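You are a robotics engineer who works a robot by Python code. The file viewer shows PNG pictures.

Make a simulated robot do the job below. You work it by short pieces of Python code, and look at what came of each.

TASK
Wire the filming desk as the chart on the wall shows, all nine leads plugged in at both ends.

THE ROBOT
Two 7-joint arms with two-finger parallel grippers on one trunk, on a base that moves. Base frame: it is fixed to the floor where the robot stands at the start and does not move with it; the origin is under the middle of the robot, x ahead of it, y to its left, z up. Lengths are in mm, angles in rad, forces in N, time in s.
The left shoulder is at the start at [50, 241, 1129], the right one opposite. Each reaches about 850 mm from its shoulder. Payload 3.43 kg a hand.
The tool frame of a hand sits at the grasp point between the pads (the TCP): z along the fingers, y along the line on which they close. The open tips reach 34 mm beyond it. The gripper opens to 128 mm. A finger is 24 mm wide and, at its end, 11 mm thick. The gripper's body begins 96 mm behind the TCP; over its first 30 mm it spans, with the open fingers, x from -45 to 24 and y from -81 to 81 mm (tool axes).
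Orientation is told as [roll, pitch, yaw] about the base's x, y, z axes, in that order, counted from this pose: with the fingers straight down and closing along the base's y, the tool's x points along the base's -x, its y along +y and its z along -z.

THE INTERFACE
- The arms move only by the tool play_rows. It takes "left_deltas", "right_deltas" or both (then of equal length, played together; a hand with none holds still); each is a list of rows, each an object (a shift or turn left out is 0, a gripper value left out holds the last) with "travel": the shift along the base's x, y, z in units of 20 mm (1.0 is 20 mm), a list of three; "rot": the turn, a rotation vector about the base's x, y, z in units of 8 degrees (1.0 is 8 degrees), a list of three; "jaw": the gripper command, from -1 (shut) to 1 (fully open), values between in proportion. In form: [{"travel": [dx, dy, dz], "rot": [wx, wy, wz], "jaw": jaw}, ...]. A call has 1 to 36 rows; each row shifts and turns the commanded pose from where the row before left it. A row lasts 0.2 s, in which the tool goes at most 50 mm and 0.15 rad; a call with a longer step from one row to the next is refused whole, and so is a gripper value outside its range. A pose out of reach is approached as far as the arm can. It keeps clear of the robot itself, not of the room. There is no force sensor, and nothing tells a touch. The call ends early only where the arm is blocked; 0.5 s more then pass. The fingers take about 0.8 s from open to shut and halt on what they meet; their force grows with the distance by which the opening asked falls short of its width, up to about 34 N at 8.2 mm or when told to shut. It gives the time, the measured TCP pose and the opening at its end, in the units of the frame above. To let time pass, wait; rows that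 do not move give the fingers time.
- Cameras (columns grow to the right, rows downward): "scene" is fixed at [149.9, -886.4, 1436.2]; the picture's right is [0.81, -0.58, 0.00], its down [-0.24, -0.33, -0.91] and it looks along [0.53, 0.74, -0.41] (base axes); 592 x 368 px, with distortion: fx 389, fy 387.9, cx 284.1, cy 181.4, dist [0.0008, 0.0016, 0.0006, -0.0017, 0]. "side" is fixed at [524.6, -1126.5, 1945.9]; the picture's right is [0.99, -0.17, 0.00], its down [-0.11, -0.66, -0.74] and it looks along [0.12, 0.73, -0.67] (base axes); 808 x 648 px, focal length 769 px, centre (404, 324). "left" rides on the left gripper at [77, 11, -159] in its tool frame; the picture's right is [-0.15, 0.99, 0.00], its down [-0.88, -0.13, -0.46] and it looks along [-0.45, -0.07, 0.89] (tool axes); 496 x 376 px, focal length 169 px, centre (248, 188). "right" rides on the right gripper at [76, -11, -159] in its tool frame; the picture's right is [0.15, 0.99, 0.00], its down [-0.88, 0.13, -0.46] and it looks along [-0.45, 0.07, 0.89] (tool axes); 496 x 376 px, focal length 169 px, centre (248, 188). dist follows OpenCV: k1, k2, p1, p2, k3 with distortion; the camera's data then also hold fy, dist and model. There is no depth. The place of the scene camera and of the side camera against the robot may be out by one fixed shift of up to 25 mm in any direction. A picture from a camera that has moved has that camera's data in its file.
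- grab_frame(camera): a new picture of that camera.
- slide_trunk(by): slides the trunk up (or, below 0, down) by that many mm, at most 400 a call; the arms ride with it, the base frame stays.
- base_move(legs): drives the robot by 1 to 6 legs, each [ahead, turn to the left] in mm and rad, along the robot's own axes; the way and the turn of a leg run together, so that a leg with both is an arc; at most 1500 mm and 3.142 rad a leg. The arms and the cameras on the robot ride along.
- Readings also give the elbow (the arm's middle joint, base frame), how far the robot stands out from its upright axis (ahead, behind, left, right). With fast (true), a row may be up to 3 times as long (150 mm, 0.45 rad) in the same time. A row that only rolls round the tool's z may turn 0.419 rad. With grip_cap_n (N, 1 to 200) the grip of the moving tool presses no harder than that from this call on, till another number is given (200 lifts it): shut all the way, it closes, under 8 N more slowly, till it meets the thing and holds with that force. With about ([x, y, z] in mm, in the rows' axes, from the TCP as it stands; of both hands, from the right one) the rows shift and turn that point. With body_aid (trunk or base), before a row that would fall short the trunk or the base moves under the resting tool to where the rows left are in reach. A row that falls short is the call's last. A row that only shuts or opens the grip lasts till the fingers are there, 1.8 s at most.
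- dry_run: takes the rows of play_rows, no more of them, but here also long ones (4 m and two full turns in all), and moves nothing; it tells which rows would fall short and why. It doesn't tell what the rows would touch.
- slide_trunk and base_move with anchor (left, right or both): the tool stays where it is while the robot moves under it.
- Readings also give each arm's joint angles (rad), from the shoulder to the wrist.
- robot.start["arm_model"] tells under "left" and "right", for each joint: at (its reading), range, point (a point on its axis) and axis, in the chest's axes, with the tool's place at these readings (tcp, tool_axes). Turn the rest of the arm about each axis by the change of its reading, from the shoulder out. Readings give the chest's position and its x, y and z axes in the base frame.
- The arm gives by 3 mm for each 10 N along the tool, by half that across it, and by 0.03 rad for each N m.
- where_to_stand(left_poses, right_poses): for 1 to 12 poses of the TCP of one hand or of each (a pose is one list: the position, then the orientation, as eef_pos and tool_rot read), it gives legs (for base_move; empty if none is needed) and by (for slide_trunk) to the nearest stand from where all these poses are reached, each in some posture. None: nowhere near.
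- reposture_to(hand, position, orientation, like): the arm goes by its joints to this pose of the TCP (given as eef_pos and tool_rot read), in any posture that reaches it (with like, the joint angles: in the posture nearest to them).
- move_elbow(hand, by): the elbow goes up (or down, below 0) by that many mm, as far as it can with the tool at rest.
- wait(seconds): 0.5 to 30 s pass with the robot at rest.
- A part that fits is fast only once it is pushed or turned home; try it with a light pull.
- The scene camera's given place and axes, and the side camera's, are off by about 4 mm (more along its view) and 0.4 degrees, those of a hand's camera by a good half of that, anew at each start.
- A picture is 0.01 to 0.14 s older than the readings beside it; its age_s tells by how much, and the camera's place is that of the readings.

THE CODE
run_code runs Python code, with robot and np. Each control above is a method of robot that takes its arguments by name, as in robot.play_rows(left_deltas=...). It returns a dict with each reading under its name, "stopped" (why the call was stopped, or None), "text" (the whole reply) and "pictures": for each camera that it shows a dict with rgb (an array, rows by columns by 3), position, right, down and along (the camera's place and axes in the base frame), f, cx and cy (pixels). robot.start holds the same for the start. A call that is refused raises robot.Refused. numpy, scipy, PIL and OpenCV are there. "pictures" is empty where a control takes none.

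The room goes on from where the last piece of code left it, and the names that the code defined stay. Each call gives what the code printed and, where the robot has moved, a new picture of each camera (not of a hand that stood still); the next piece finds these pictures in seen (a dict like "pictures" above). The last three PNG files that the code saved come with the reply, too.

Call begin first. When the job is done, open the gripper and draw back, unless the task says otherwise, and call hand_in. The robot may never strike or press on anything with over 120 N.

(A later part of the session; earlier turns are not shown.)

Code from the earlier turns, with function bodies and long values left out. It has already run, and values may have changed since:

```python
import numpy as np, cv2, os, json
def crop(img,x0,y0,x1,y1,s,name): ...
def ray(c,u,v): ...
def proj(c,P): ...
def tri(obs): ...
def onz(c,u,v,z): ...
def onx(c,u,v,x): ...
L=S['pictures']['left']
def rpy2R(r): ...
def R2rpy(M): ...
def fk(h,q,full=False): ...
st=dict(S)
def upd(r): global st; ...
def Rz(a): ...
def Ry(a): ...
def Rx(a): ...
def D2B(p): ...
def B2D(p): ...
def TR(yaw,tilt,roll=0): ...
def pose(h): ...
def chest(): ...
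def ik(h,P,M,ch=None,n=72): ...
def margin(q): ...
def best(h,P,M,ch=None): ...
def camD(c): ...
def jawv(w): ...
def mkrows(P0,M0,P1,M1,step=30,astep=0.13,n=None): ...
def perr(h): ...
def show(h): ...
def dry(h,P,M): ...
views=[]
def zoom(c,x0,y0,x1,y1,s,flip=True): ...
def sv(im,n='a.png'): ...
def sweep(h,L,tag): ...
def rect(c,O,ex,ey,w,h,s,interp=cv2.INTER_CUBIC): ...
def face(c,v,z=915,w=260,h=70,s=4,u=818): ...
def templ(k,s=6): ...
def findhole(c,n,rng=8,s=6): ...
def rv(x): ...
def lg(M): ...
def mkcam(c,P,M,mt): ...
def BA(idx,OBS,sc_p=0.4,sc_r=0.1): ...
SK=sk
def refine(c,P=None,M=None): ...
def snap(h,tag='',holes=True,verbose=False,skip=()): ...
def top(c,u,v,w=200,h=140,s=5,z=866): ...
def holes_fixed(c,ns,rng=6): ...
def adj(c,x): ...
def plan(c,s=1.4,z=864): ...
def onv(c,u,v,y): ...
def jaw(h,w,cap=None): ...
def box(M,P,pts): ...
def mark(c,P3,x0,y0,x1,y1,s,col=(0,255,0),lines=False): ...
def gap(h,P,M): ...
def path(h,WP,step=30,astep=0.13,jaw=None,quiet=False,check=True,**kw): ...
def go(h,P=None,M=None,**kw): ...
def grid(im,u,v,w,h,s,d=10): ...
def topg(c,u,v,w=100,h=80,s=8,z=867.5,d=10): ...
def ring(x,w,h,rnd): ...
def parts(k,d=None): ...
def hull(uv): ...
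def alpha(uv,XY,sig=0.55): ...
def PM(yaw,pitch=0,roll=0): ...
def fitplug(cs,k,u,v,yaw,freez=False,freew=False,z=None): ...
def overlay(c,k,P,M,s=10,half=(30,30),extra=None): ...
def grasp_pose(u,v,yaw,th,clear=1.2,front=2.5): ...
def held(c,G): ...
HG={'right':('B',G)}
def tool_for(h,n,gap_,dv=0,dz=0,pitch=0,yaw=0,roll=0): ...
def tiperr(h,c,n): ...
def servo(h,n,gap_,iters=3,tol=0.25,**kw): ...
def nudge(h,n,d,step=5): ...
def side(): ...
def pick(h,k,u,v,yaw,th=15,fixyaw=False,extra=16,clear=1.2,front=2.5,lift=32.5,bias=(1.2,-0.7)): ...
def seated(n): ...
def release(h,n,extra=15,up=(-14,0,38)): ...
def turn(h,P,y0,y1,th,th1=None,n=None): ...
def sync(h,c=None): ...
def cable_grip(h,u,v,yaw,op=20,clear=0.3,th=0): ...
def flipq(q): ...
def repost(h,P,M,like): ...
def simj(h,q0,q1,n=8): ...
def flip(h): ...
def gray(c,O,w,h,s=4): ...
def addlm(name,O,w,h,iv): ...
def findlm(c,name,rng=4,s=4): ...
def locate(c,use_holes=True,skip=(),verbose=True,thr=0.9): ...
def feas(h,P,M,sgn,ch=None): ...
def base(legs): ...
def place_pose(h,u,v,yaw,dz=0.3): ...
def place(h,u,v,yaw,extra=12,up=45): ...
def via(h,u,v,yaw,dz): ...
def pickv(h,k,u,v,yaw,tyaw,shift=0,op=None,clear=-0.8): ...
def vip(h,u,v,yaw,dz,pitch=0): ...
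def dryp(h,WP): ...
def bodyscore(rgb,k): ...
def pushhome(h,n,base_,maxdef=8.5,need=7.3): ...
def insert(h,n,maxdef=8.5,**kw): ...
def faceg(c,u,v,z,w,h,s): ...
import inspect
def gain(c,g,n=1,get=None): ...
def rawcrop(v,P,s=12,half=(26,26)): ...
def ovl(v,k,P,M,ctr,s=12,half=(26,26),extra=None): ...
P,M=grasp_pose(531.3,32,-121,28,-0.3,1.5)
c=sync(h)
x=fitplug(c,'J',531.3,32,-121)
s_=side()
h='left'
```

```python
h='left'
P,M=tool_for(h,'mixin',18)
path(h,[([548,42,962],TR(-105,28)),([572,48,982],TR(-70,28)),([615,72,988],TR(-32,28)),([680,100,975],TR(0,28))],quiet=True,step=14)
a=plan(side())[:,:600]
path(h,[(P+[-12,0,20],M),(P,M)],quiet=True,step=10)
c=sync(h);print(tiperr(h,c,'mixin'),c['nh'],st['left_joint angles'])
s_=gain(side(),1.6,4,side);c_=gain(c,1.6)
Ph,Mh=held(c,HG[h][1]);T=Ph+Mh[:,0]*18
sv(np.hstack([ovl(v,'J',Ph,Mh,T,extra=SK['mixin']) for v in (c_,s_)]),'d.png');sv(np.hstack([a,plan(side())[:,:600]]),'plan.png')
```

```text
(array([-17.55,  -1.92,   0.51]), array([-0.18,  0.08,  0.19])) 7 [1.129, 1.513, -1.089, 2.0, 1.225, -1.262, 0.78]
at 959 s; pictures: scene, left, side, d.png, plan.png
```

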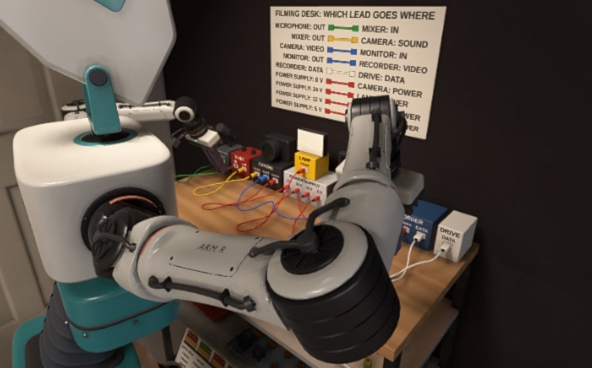

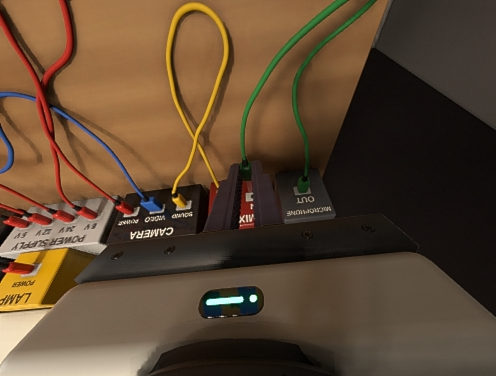

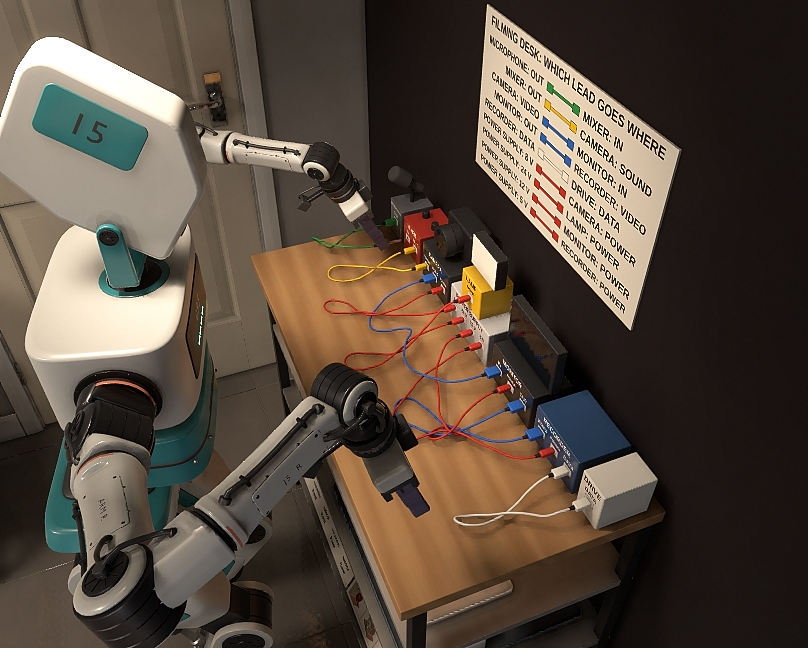

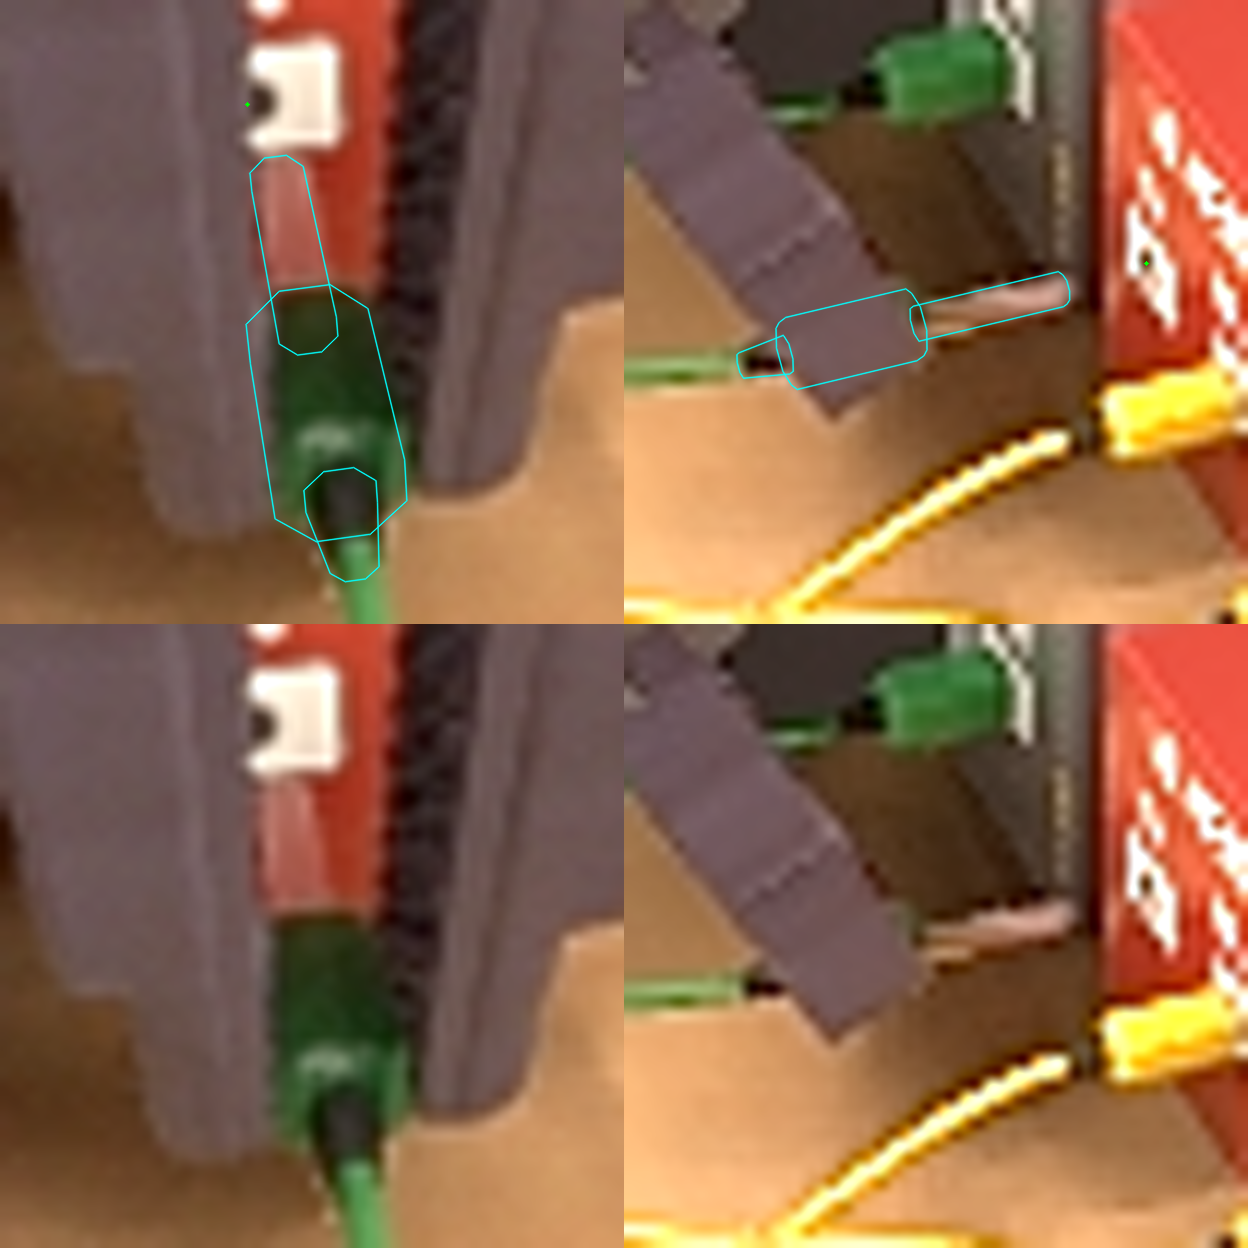

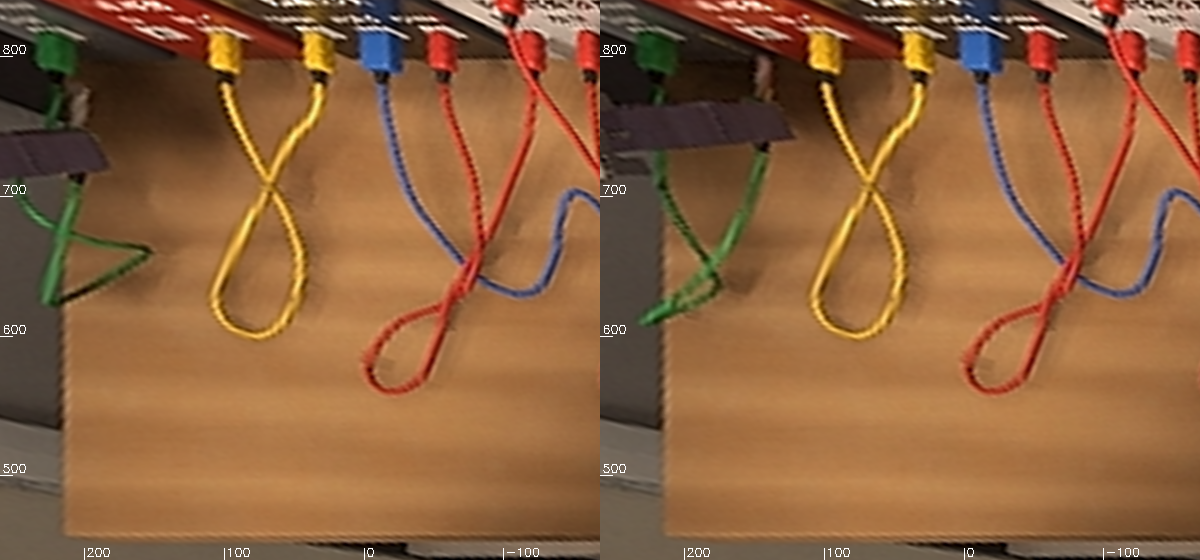

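```python
h='left'
k,G=HG[h];HG[h]=(k,(G[0]+G[1]@np.array([0.7,0,0.1]),G[1]))
home,c=insert(h,'mixin',maxdef=9)
sv(np.hstack([overlay(gain(v,1.6),'J',*seated('mixin'),s=8,half=(35,35)) for v in (c,side())]),'d.png')
```

```text
start [-6.3  -0.54  0.2 ] [-0.13  0.07  0.19] 7
pre [-4.05  0.2  -0.17] base [-0.36 -0.39  0.06]
-1.8,-0.1,-0.0|0.3 -0.1,-0.3,-0.3|0.6 2.1,-0.4,-0.1|0.3 3.5,0.0,-0.4|0.9 8.3,0.4,-0.2|-0.3 10.6,0.5,-0.3|0.8 13.7,0.5,-0.5|1.1 16.7,0.5,-0.5|1.7 18.6,0.5,-0.5|3.1 19.9,0.5,-0.5|5.2 20.4,0.5,-0.5|6.1 23.7,0.5,-0.6|4.2 25.2,0.4,-0.6|4.8 27.0,0.4,-0.6|4.9 28.8,0.4,-0.6|5.0 29.8,0.4,-0.7|5.4 30.1,0.4,-0.7|6.4 30.2,0.4,-0.8|7.7 ypr [-0.08 -1.02 -0.1 ] w 12.8 HOME
pull [30.37  0.39 -0.47] [ 1.41  0.07 -0.66]
at 971 s; pictures: scene, left, side, d.png
```

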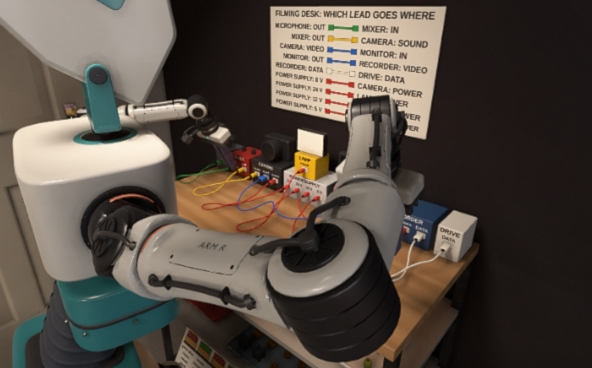

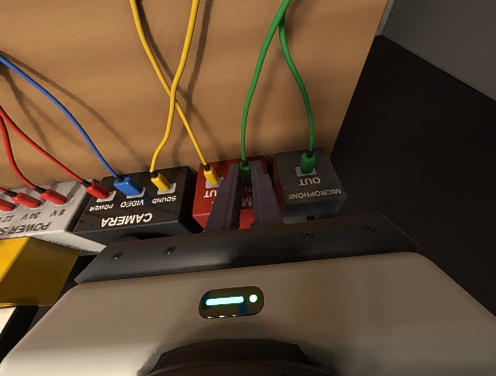

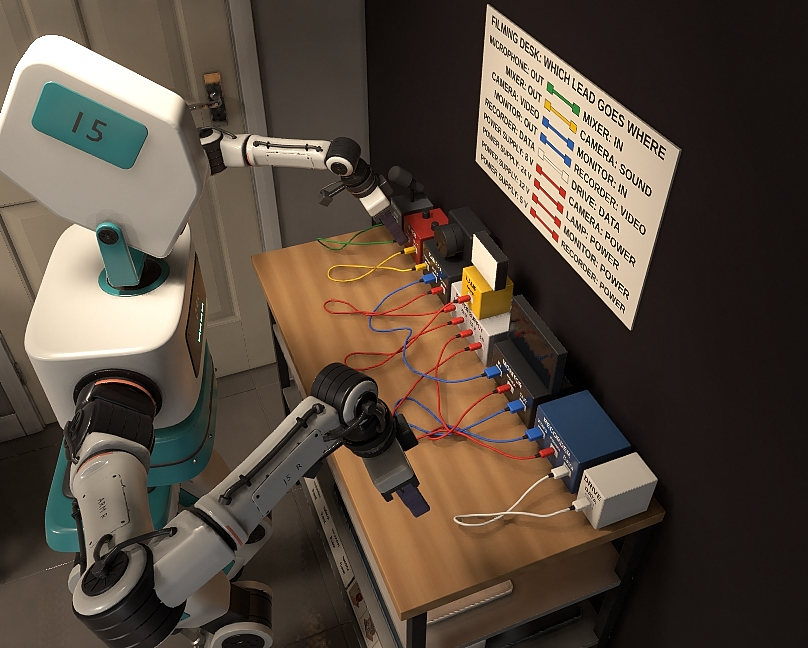

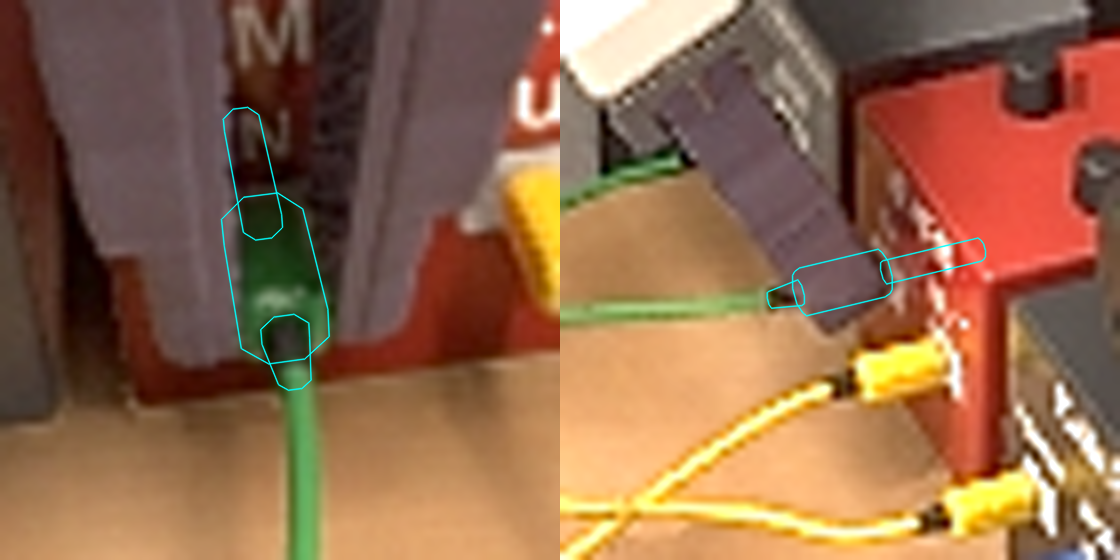

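```python
h='left'
release(h,'mixin',extra=14,up=(-26,0,36))
path(h,[([680,90,1000],TR(0,28)),([620,60,1040],TR(0,25))],quiet=True)
jaw(h,128)
print(list(SK))
KIND={'mic':'J','mixin':'J','mixout':'j','csound':'j','cvideo':'H','min':'H','mout':'H','rvideo':'H','rdata':'U','ddata':'U'}
s_=gain(side(),1.25,4,side)
T=[]
for n in SK:
    im=overlay(s_,KIND.get(n,'B'),*seated(n),s=5,half=(22,18)) if len(inspect.signature(seated).parameters)==1 else None
    cv2.putText(im,n,(3,16),0,0.55,(255,255,255),2);T.append(im)
sv(np.vstack([np.hstack(T[i:i+6]) for i in range(0,18,6)]),'all.png');sv(plan(side()),'plan.png')
```

```text
['mic', 'mixin', 'mixout', 'csound', 'cvideo', 'cpower', '8V', '24V', '12V', '5V', 'min', 'mpower', 'mout', 'rvideo', 'rpower', 'rdata', 'ddata', 'lamp']
at 975 s; pictures: scene, left, side, seat.png, all.png, plan.png
```

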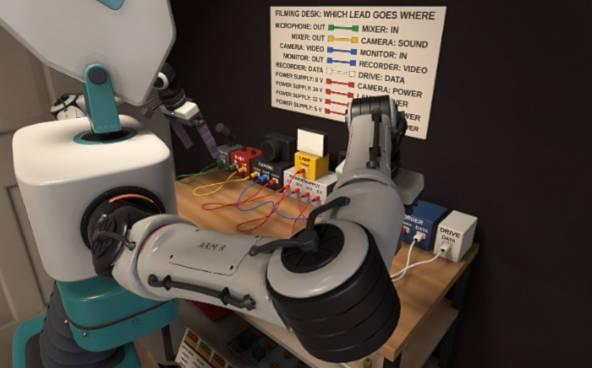

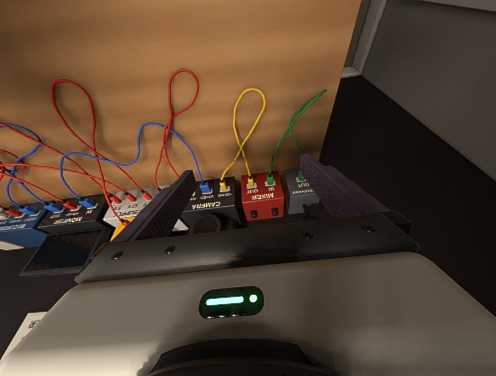

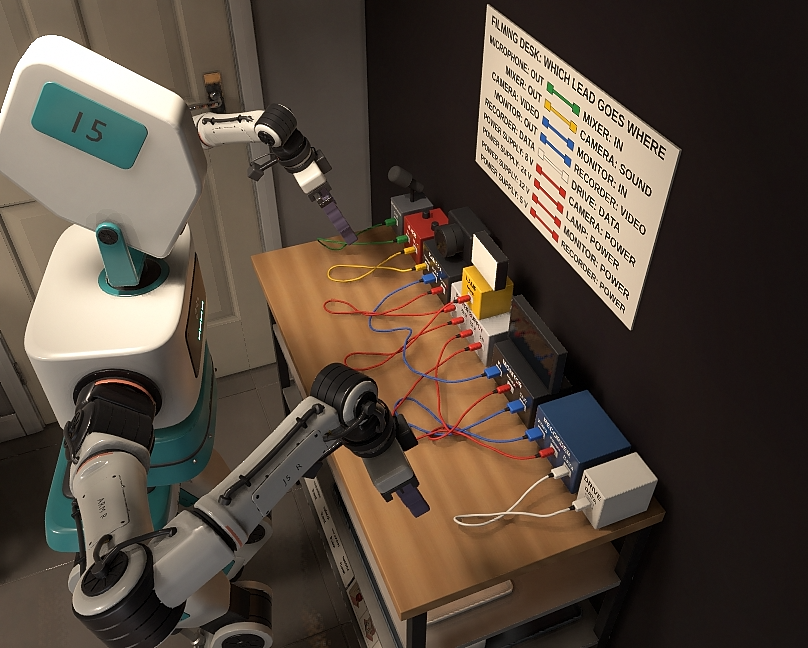

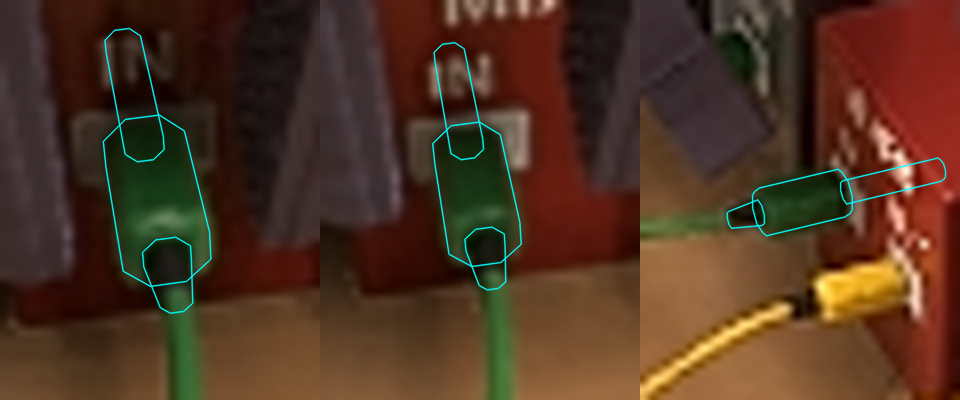

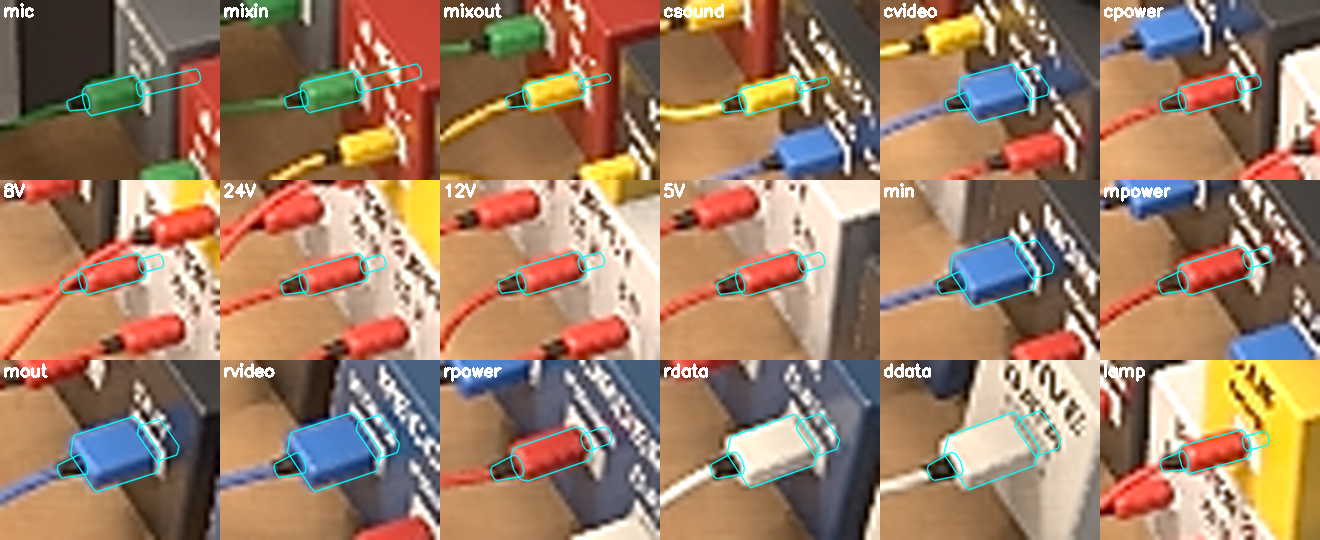

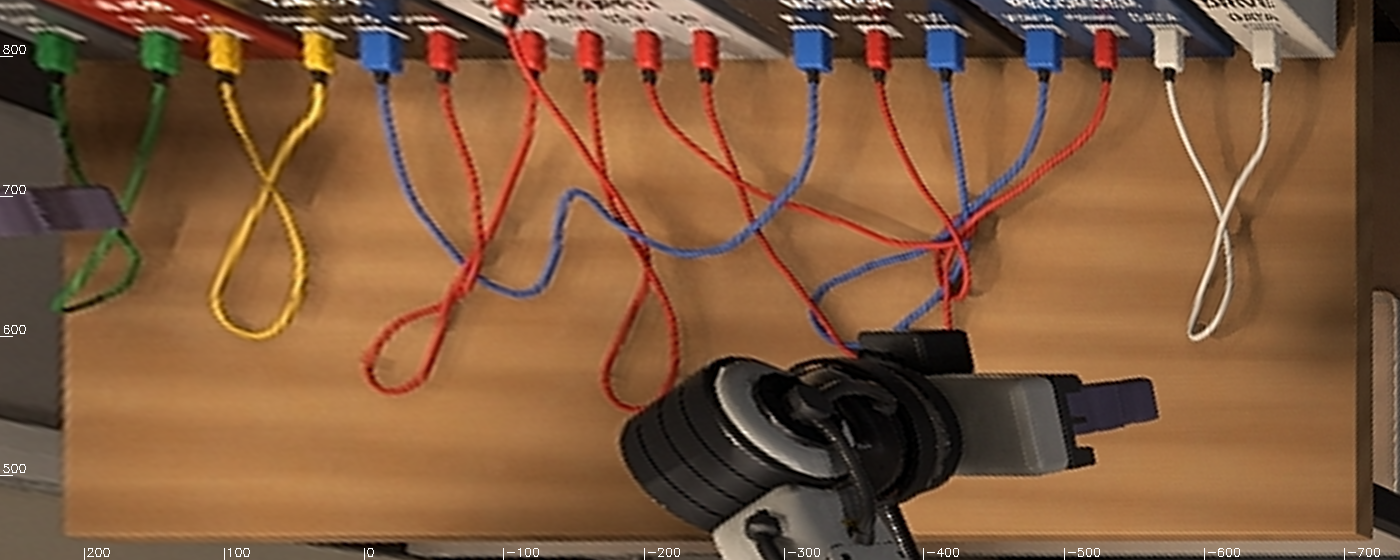

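```python
h='left'
path(h,[([600,-100,1050],TR(0,22)),([660,-230,1030],TR(0,22))],quiet=True)
c=sync(h)
sv(cv2.resize(c['rgb'][0:260,:][::-1,::-1],None,fx=2.8,fy=2.8,interpolation=cv2.INTER_CUBIC),'a.png')
s_=gain(side(),1.0,4,side)
src=np.float32([[488,4],[681,150],[631,329],[476,160]]);dst=np.float32([[0,0],[900,0],[900,640],[0,640]])
sv(cv2.warpPerspective(s_['rgb'],cv2.getPerspectiveTransform(src,dst),(900,640),flags=cv2.INTER_CUBIC),'chart.png')
sv(rect(c,[798,-220,935],[0,-1,0],[0,0,-1],300,150,4),'b.png')
```

```text
at 978 s; pictures: scene, left, side, a.png, chart.png, b.png
```

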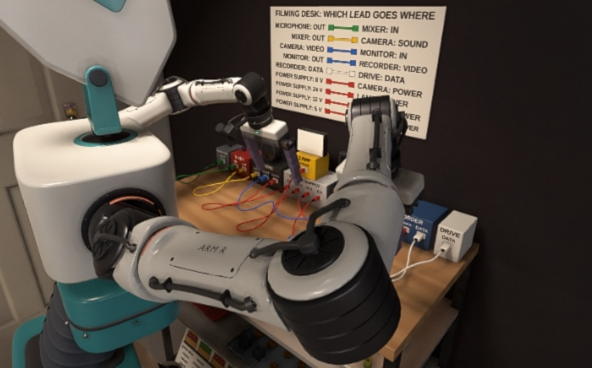

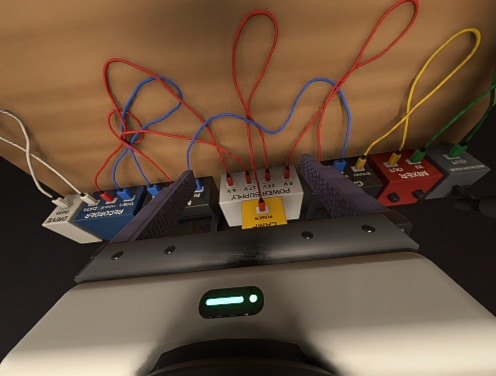

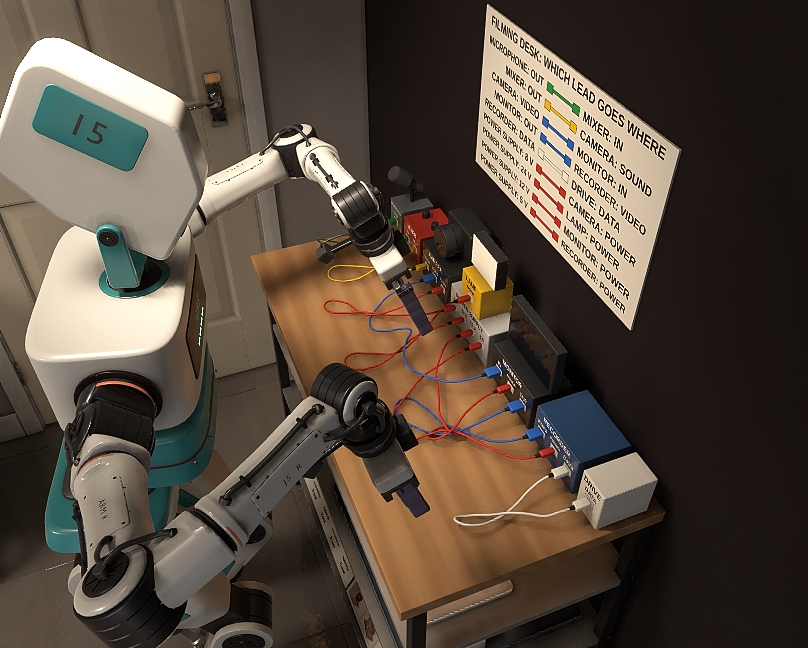

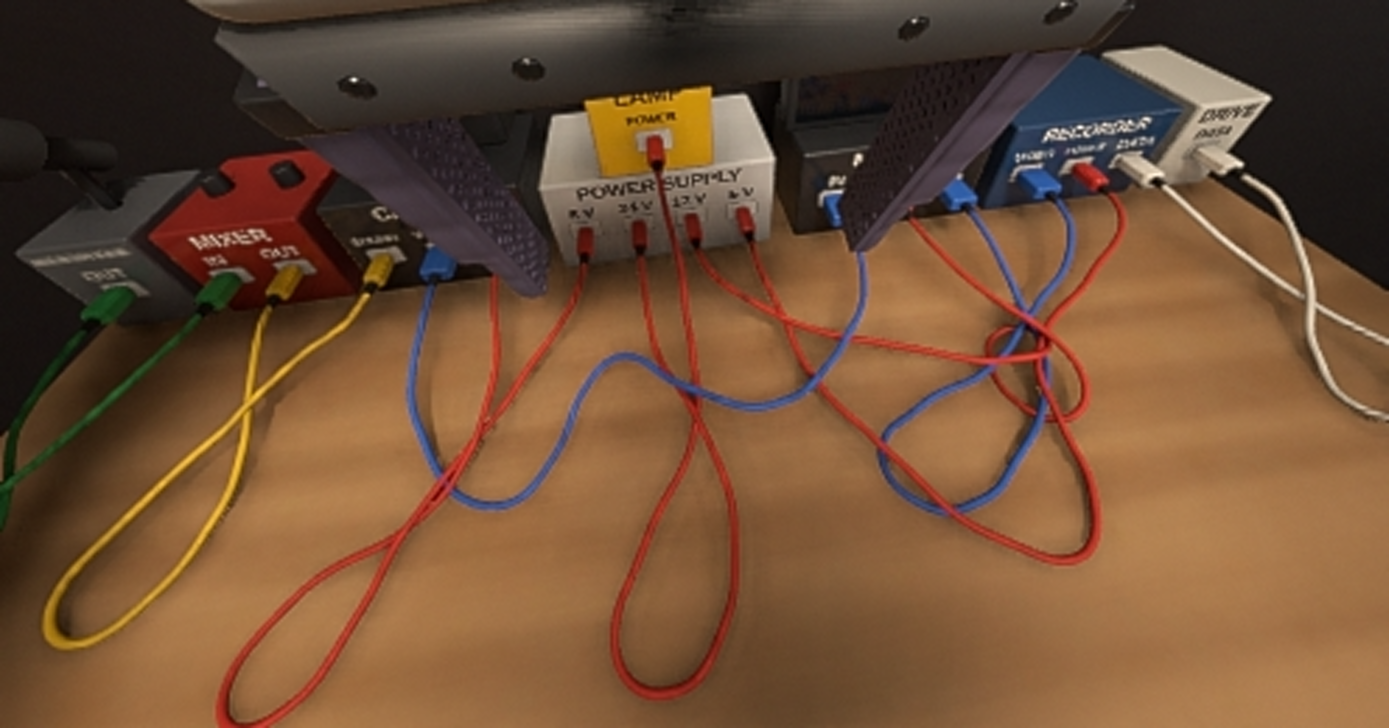

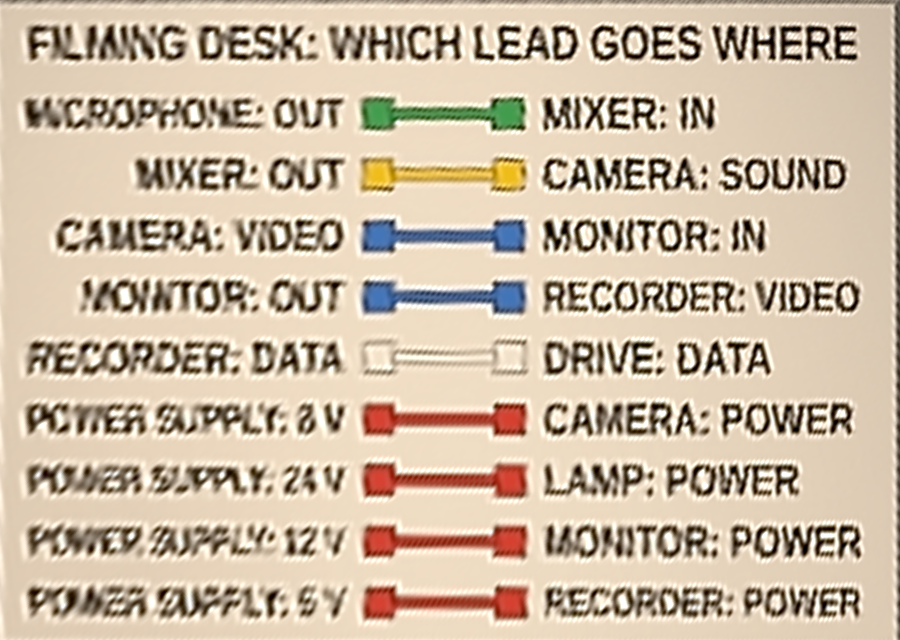

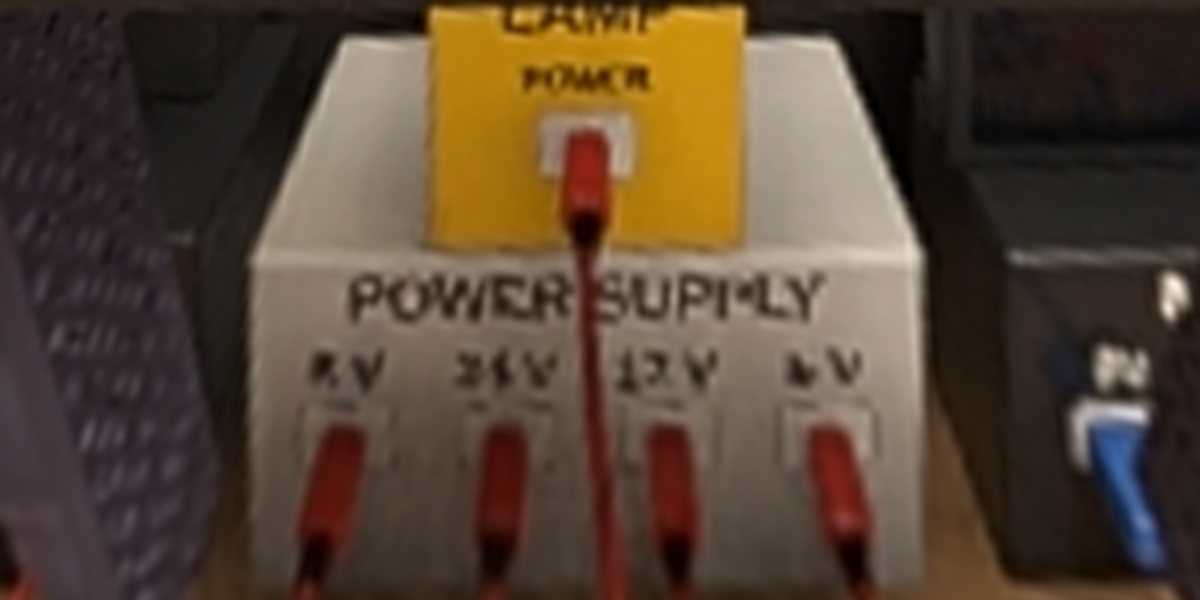

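```python
path('left',[([590,-100,1060],TR(0,20)),([520,40,1090],TR(0,20))],quiet=True)
jaw('right',128)
path('right',[([600,-480,1040],TR(0,15)),([670,-410,1000],TR(0,12))],quiet=True)
c=sync('right');sv(cv2.resize(c['rgb'][0:250,90:410][::-1,::-1],None,fx=4,fy=4,interpolation=cv2.INTER_CUBIC),'a.png')
path('right',[([670,-470,1000],TR(0,12))],quiet=True)
c=sync('right');sv(cv2.resize(c['rgb'][0:250,150:470][::-1,::-1],None,fx=4,fy=4,interpolation=cv2.INTER_CUBIC),'b.png')
```

```text
at 987 s; pictures: scene, right, left, side, a.png, b.png
```

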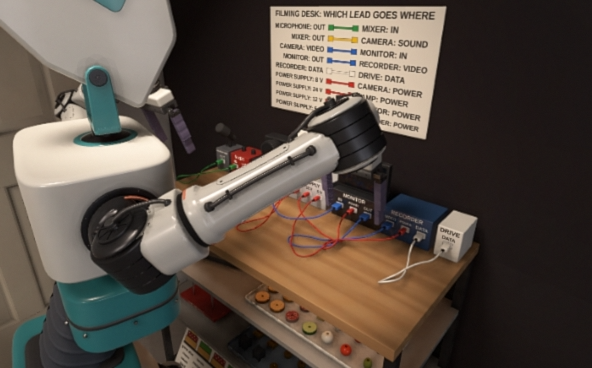

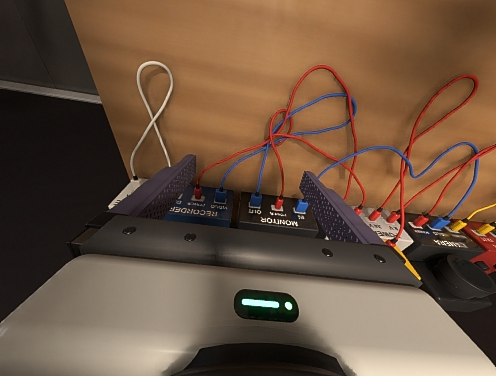

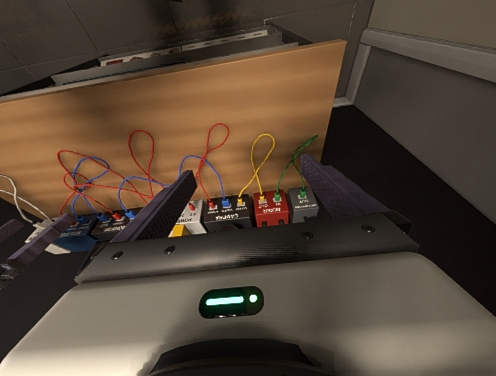

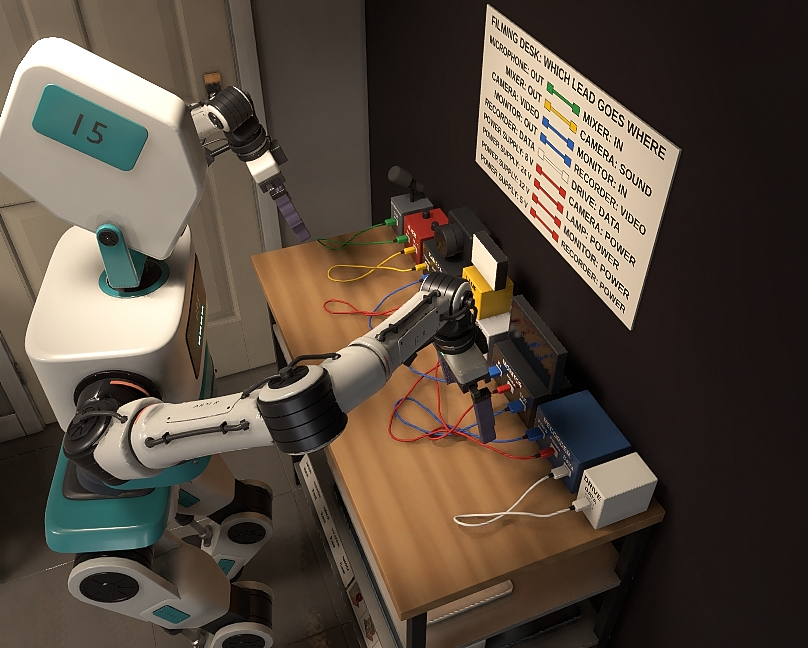

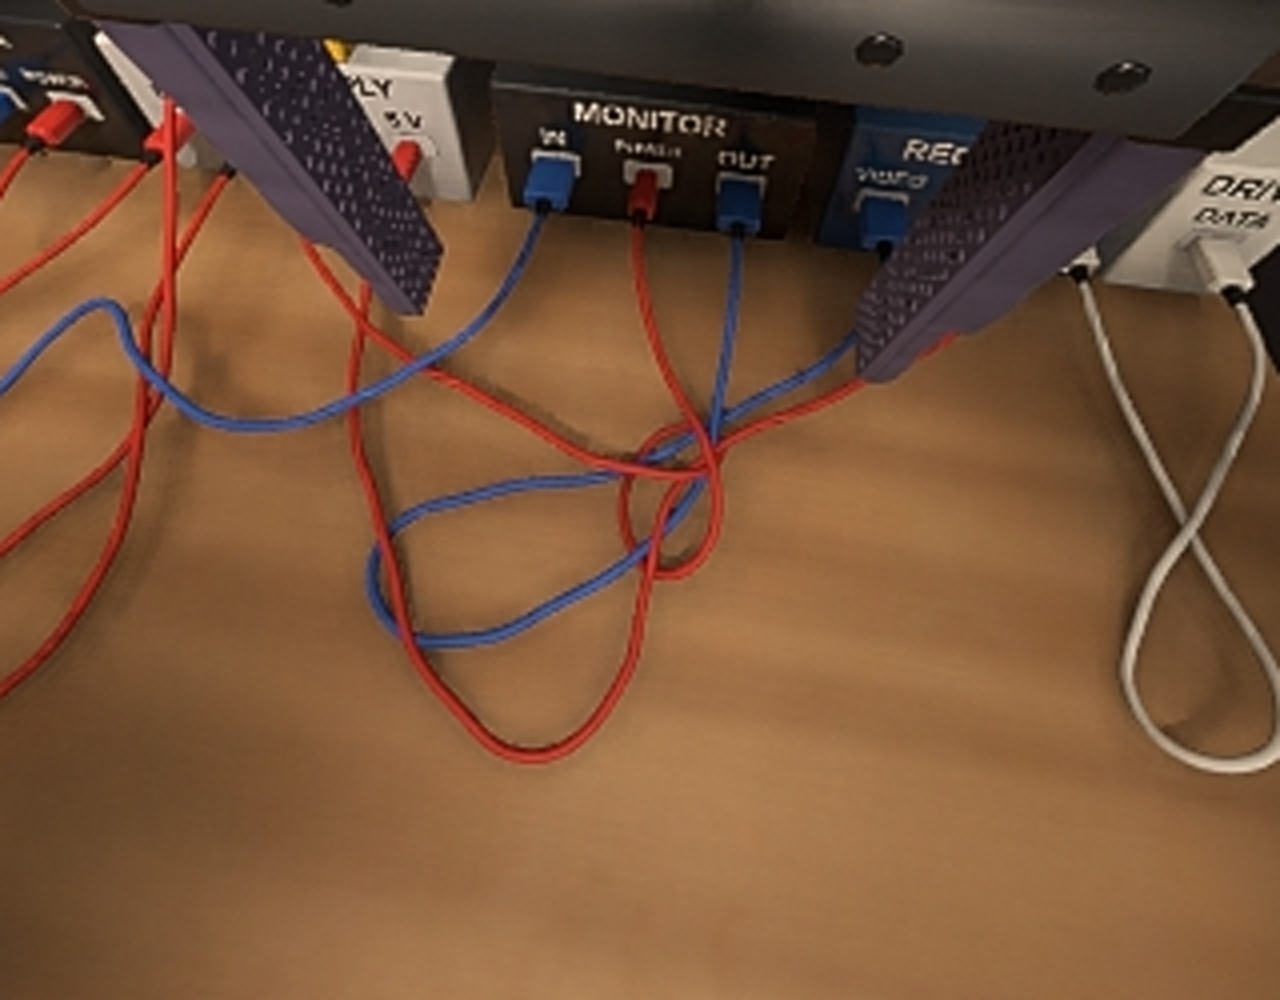

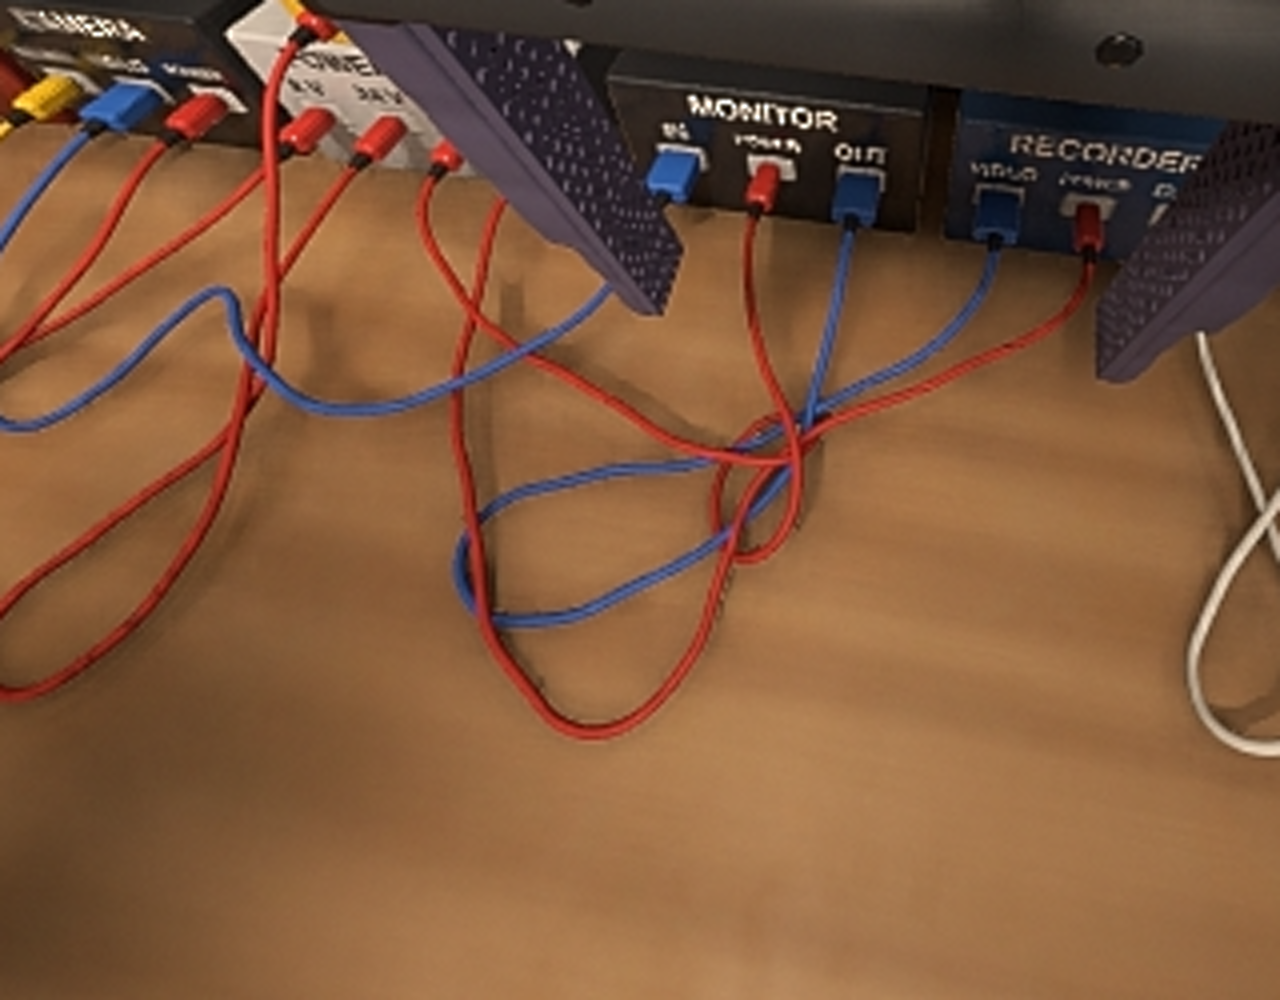

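```python
h='right'
X=np.array([655,-415,880.])
def crop(c,P,half=55,s=6):
    x,y=proj(c,P).astype(int);pad=cv2.copyMakeBorder(c['rgb'],100,100,100,100,cv2.BORDER_CONSTANT)
    return cv2.resize(pad[y+100-half:y+100+half,x+100-half:x+100+half],None,fx=s,fy=s,interpolation=cv2.INTER_CUBIC)[::-1,::-1]
ims=[]
for P,M in (([640,-440,985],TR(0,30)),([640,-450,985],TR(50,28)),([690,-350,985],TR(0,-8))):
    path(h,[(P,M)],quiet=True);c=sync(h);ims.append(crop(c,X,50,5));print(c['position'])
sv(np.hstack(ims),'a.png')
```

```text
[ 497.05 -452.99 1084.64]
[ 558.33 -565.5  1087.53]
[ 637.35 -362.9  1153.67]
at 993 s; pictures: scene, right, side, a.png
```

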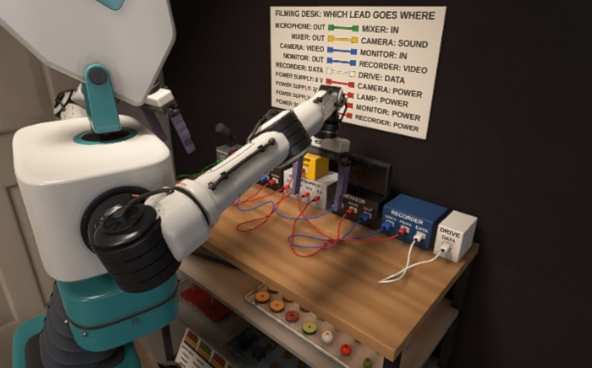

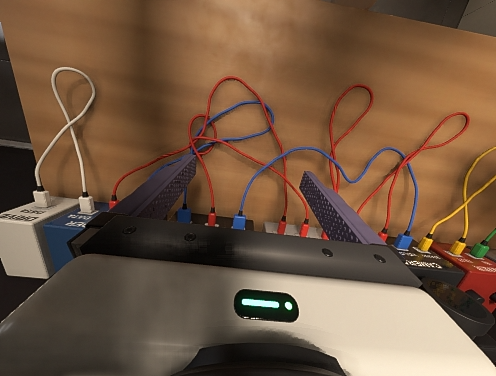

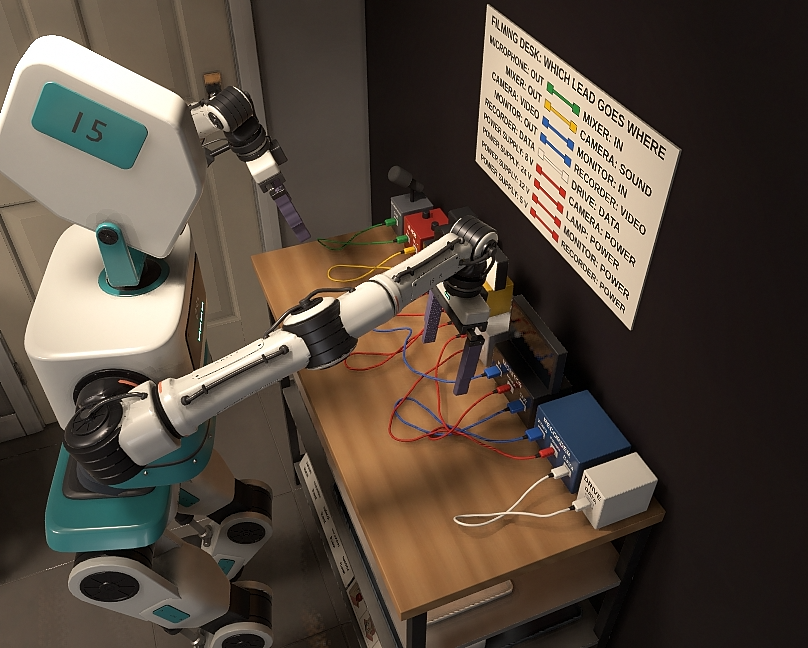

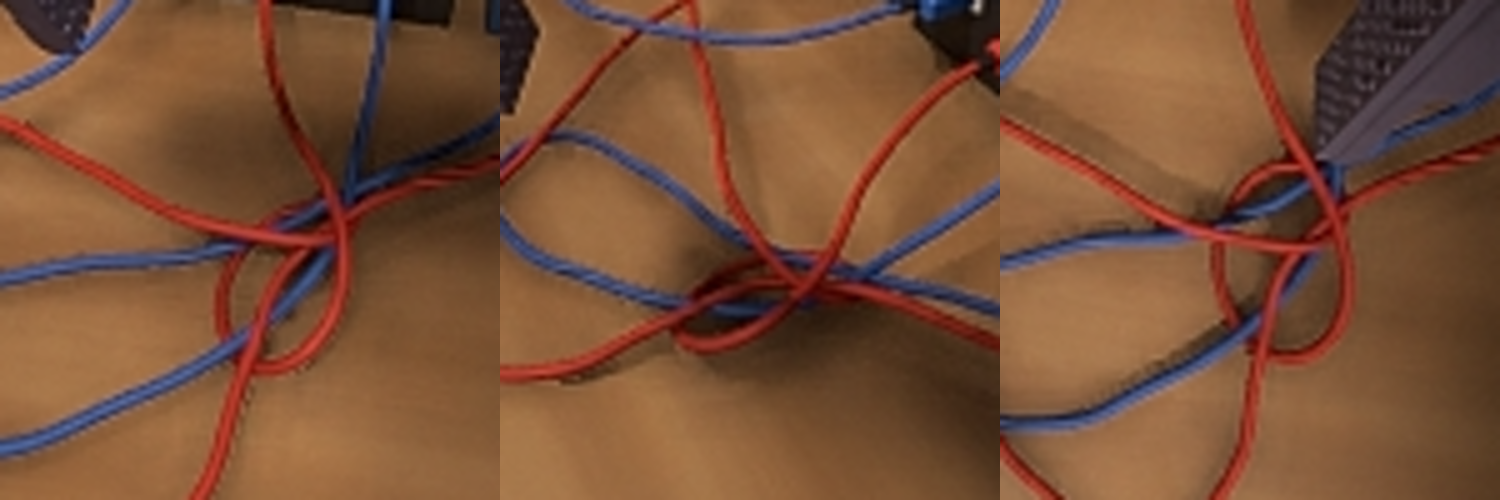

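```python
h='right'
path(h,[([620,-420,1030],TR(0,10)),([510,-560,1080],TR(0,20))],quiet=True)
L=[(v['i'],v['cam'],np.round(v['T'][0]).astype(int).tolist(),round(v['w'])) for v in views if 'T' in v and 'w' in v]
# first time each socket was worked on
first={}
for i,cam,P,w in L:
    for n in SK:
        if P[0]>755 and abs(P[1]-SK[n][1])<4 and abs(P[2]-30-SK[n][2])<8 and w<22: first.setdefault(n,i)
print(first)
print([l for l in L if first['5V']<l[0]<first['12V'] and l[2][2]>965])
```

```text
Traceback (most recent call last):
  File "code132", line 3, in <module>
    L=[(v['i'],v['cam'],np.round(v['T'][0]).astype(int).tolist(),round(v['w'])) for v in views if 'T' in v and 'w' in v]
        ~^^^^^
KeyError: 'i'
at 995 s; pictures: scene, right, side
```

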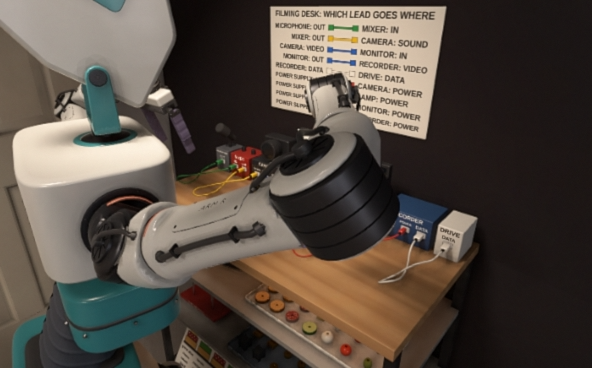

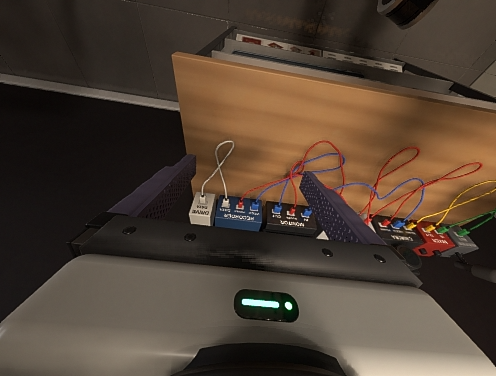

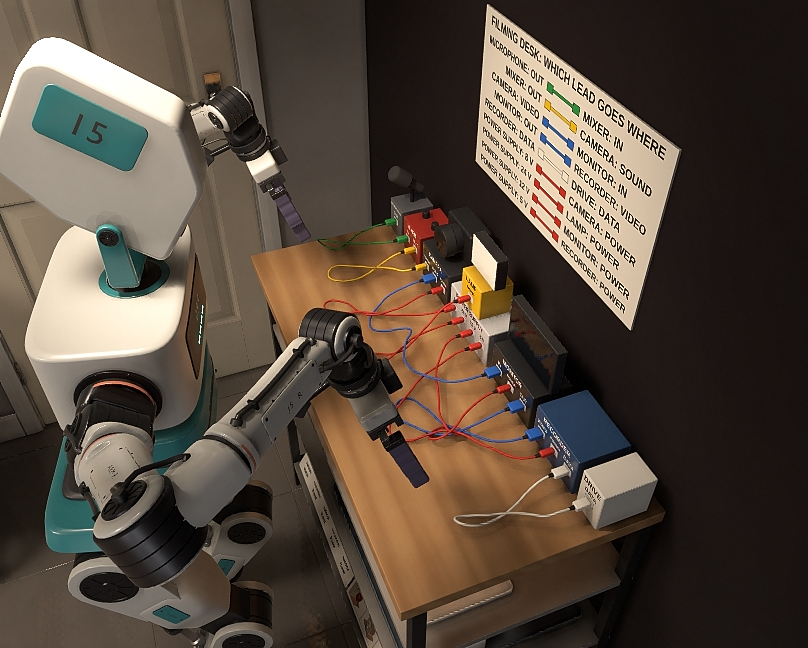

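```python
L=[(i,v.get('cam'),np.round(v['T'][0]).astype(int).tolist(),round(v['w'])) for i,v in enumerate(views) if 'T' in v and 'w' in v]
first={}
for i,cam,P,w in L:
    for n in SK:
        if P[0]>755 and abs(P[1]-SK[n][1])<4 and abs(P[2]-30-SK[n][2])<8 and w<22: first.setdefault(n,i)
print(first)
C=[l for l in L if first['5V']<l[0]<first['12V'] and l[2][2]>960 and l[2][0]<700 and -560<l[2][1]<-230];print(C)
pick_=[C[0],C[len(C)//3],C[2*len(C)//3],C[-1]]
ims=[cv2.resize(views[l[0]]['rgb'][0:270][::-1,::-1],None,fx=1.5,fy=1.5,interpolation=cv2.INTER_CUBIC) for l in pick_]
sv(np.vstack([np.hstack(ims[:2]),np.hstack(ims[2:])]),'old.png')
```

```text
{'rpower': 35, '5V': 60, 'rvideo': 84, 'mout': 108, '24V': 155, '12V': 188, 'lamp': 213, 'mpower': 238, 'min': 267, 'cvideo': 293, 'rdata': 372, 'ddata': 402, 'mixout': 457, 'csound': 484, '8V': 537, 'cpower': 567, 'mic': 627, 'mixin': 670}
[(77, 'right', [660, -398, 990], 128), (101, 'right', [640, -290, 1000], 100), (126, 'right', [669, -330, 1030], 128), (142, 'right', [669, -331, 1030], 128), (173, 'right', [679, -289, 1030], 128), (178, 'right', [682, -261, 1030], 127), (179, 'right', [560, -520, 1060], 127)]
at 995 s; pictures: old.png
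```

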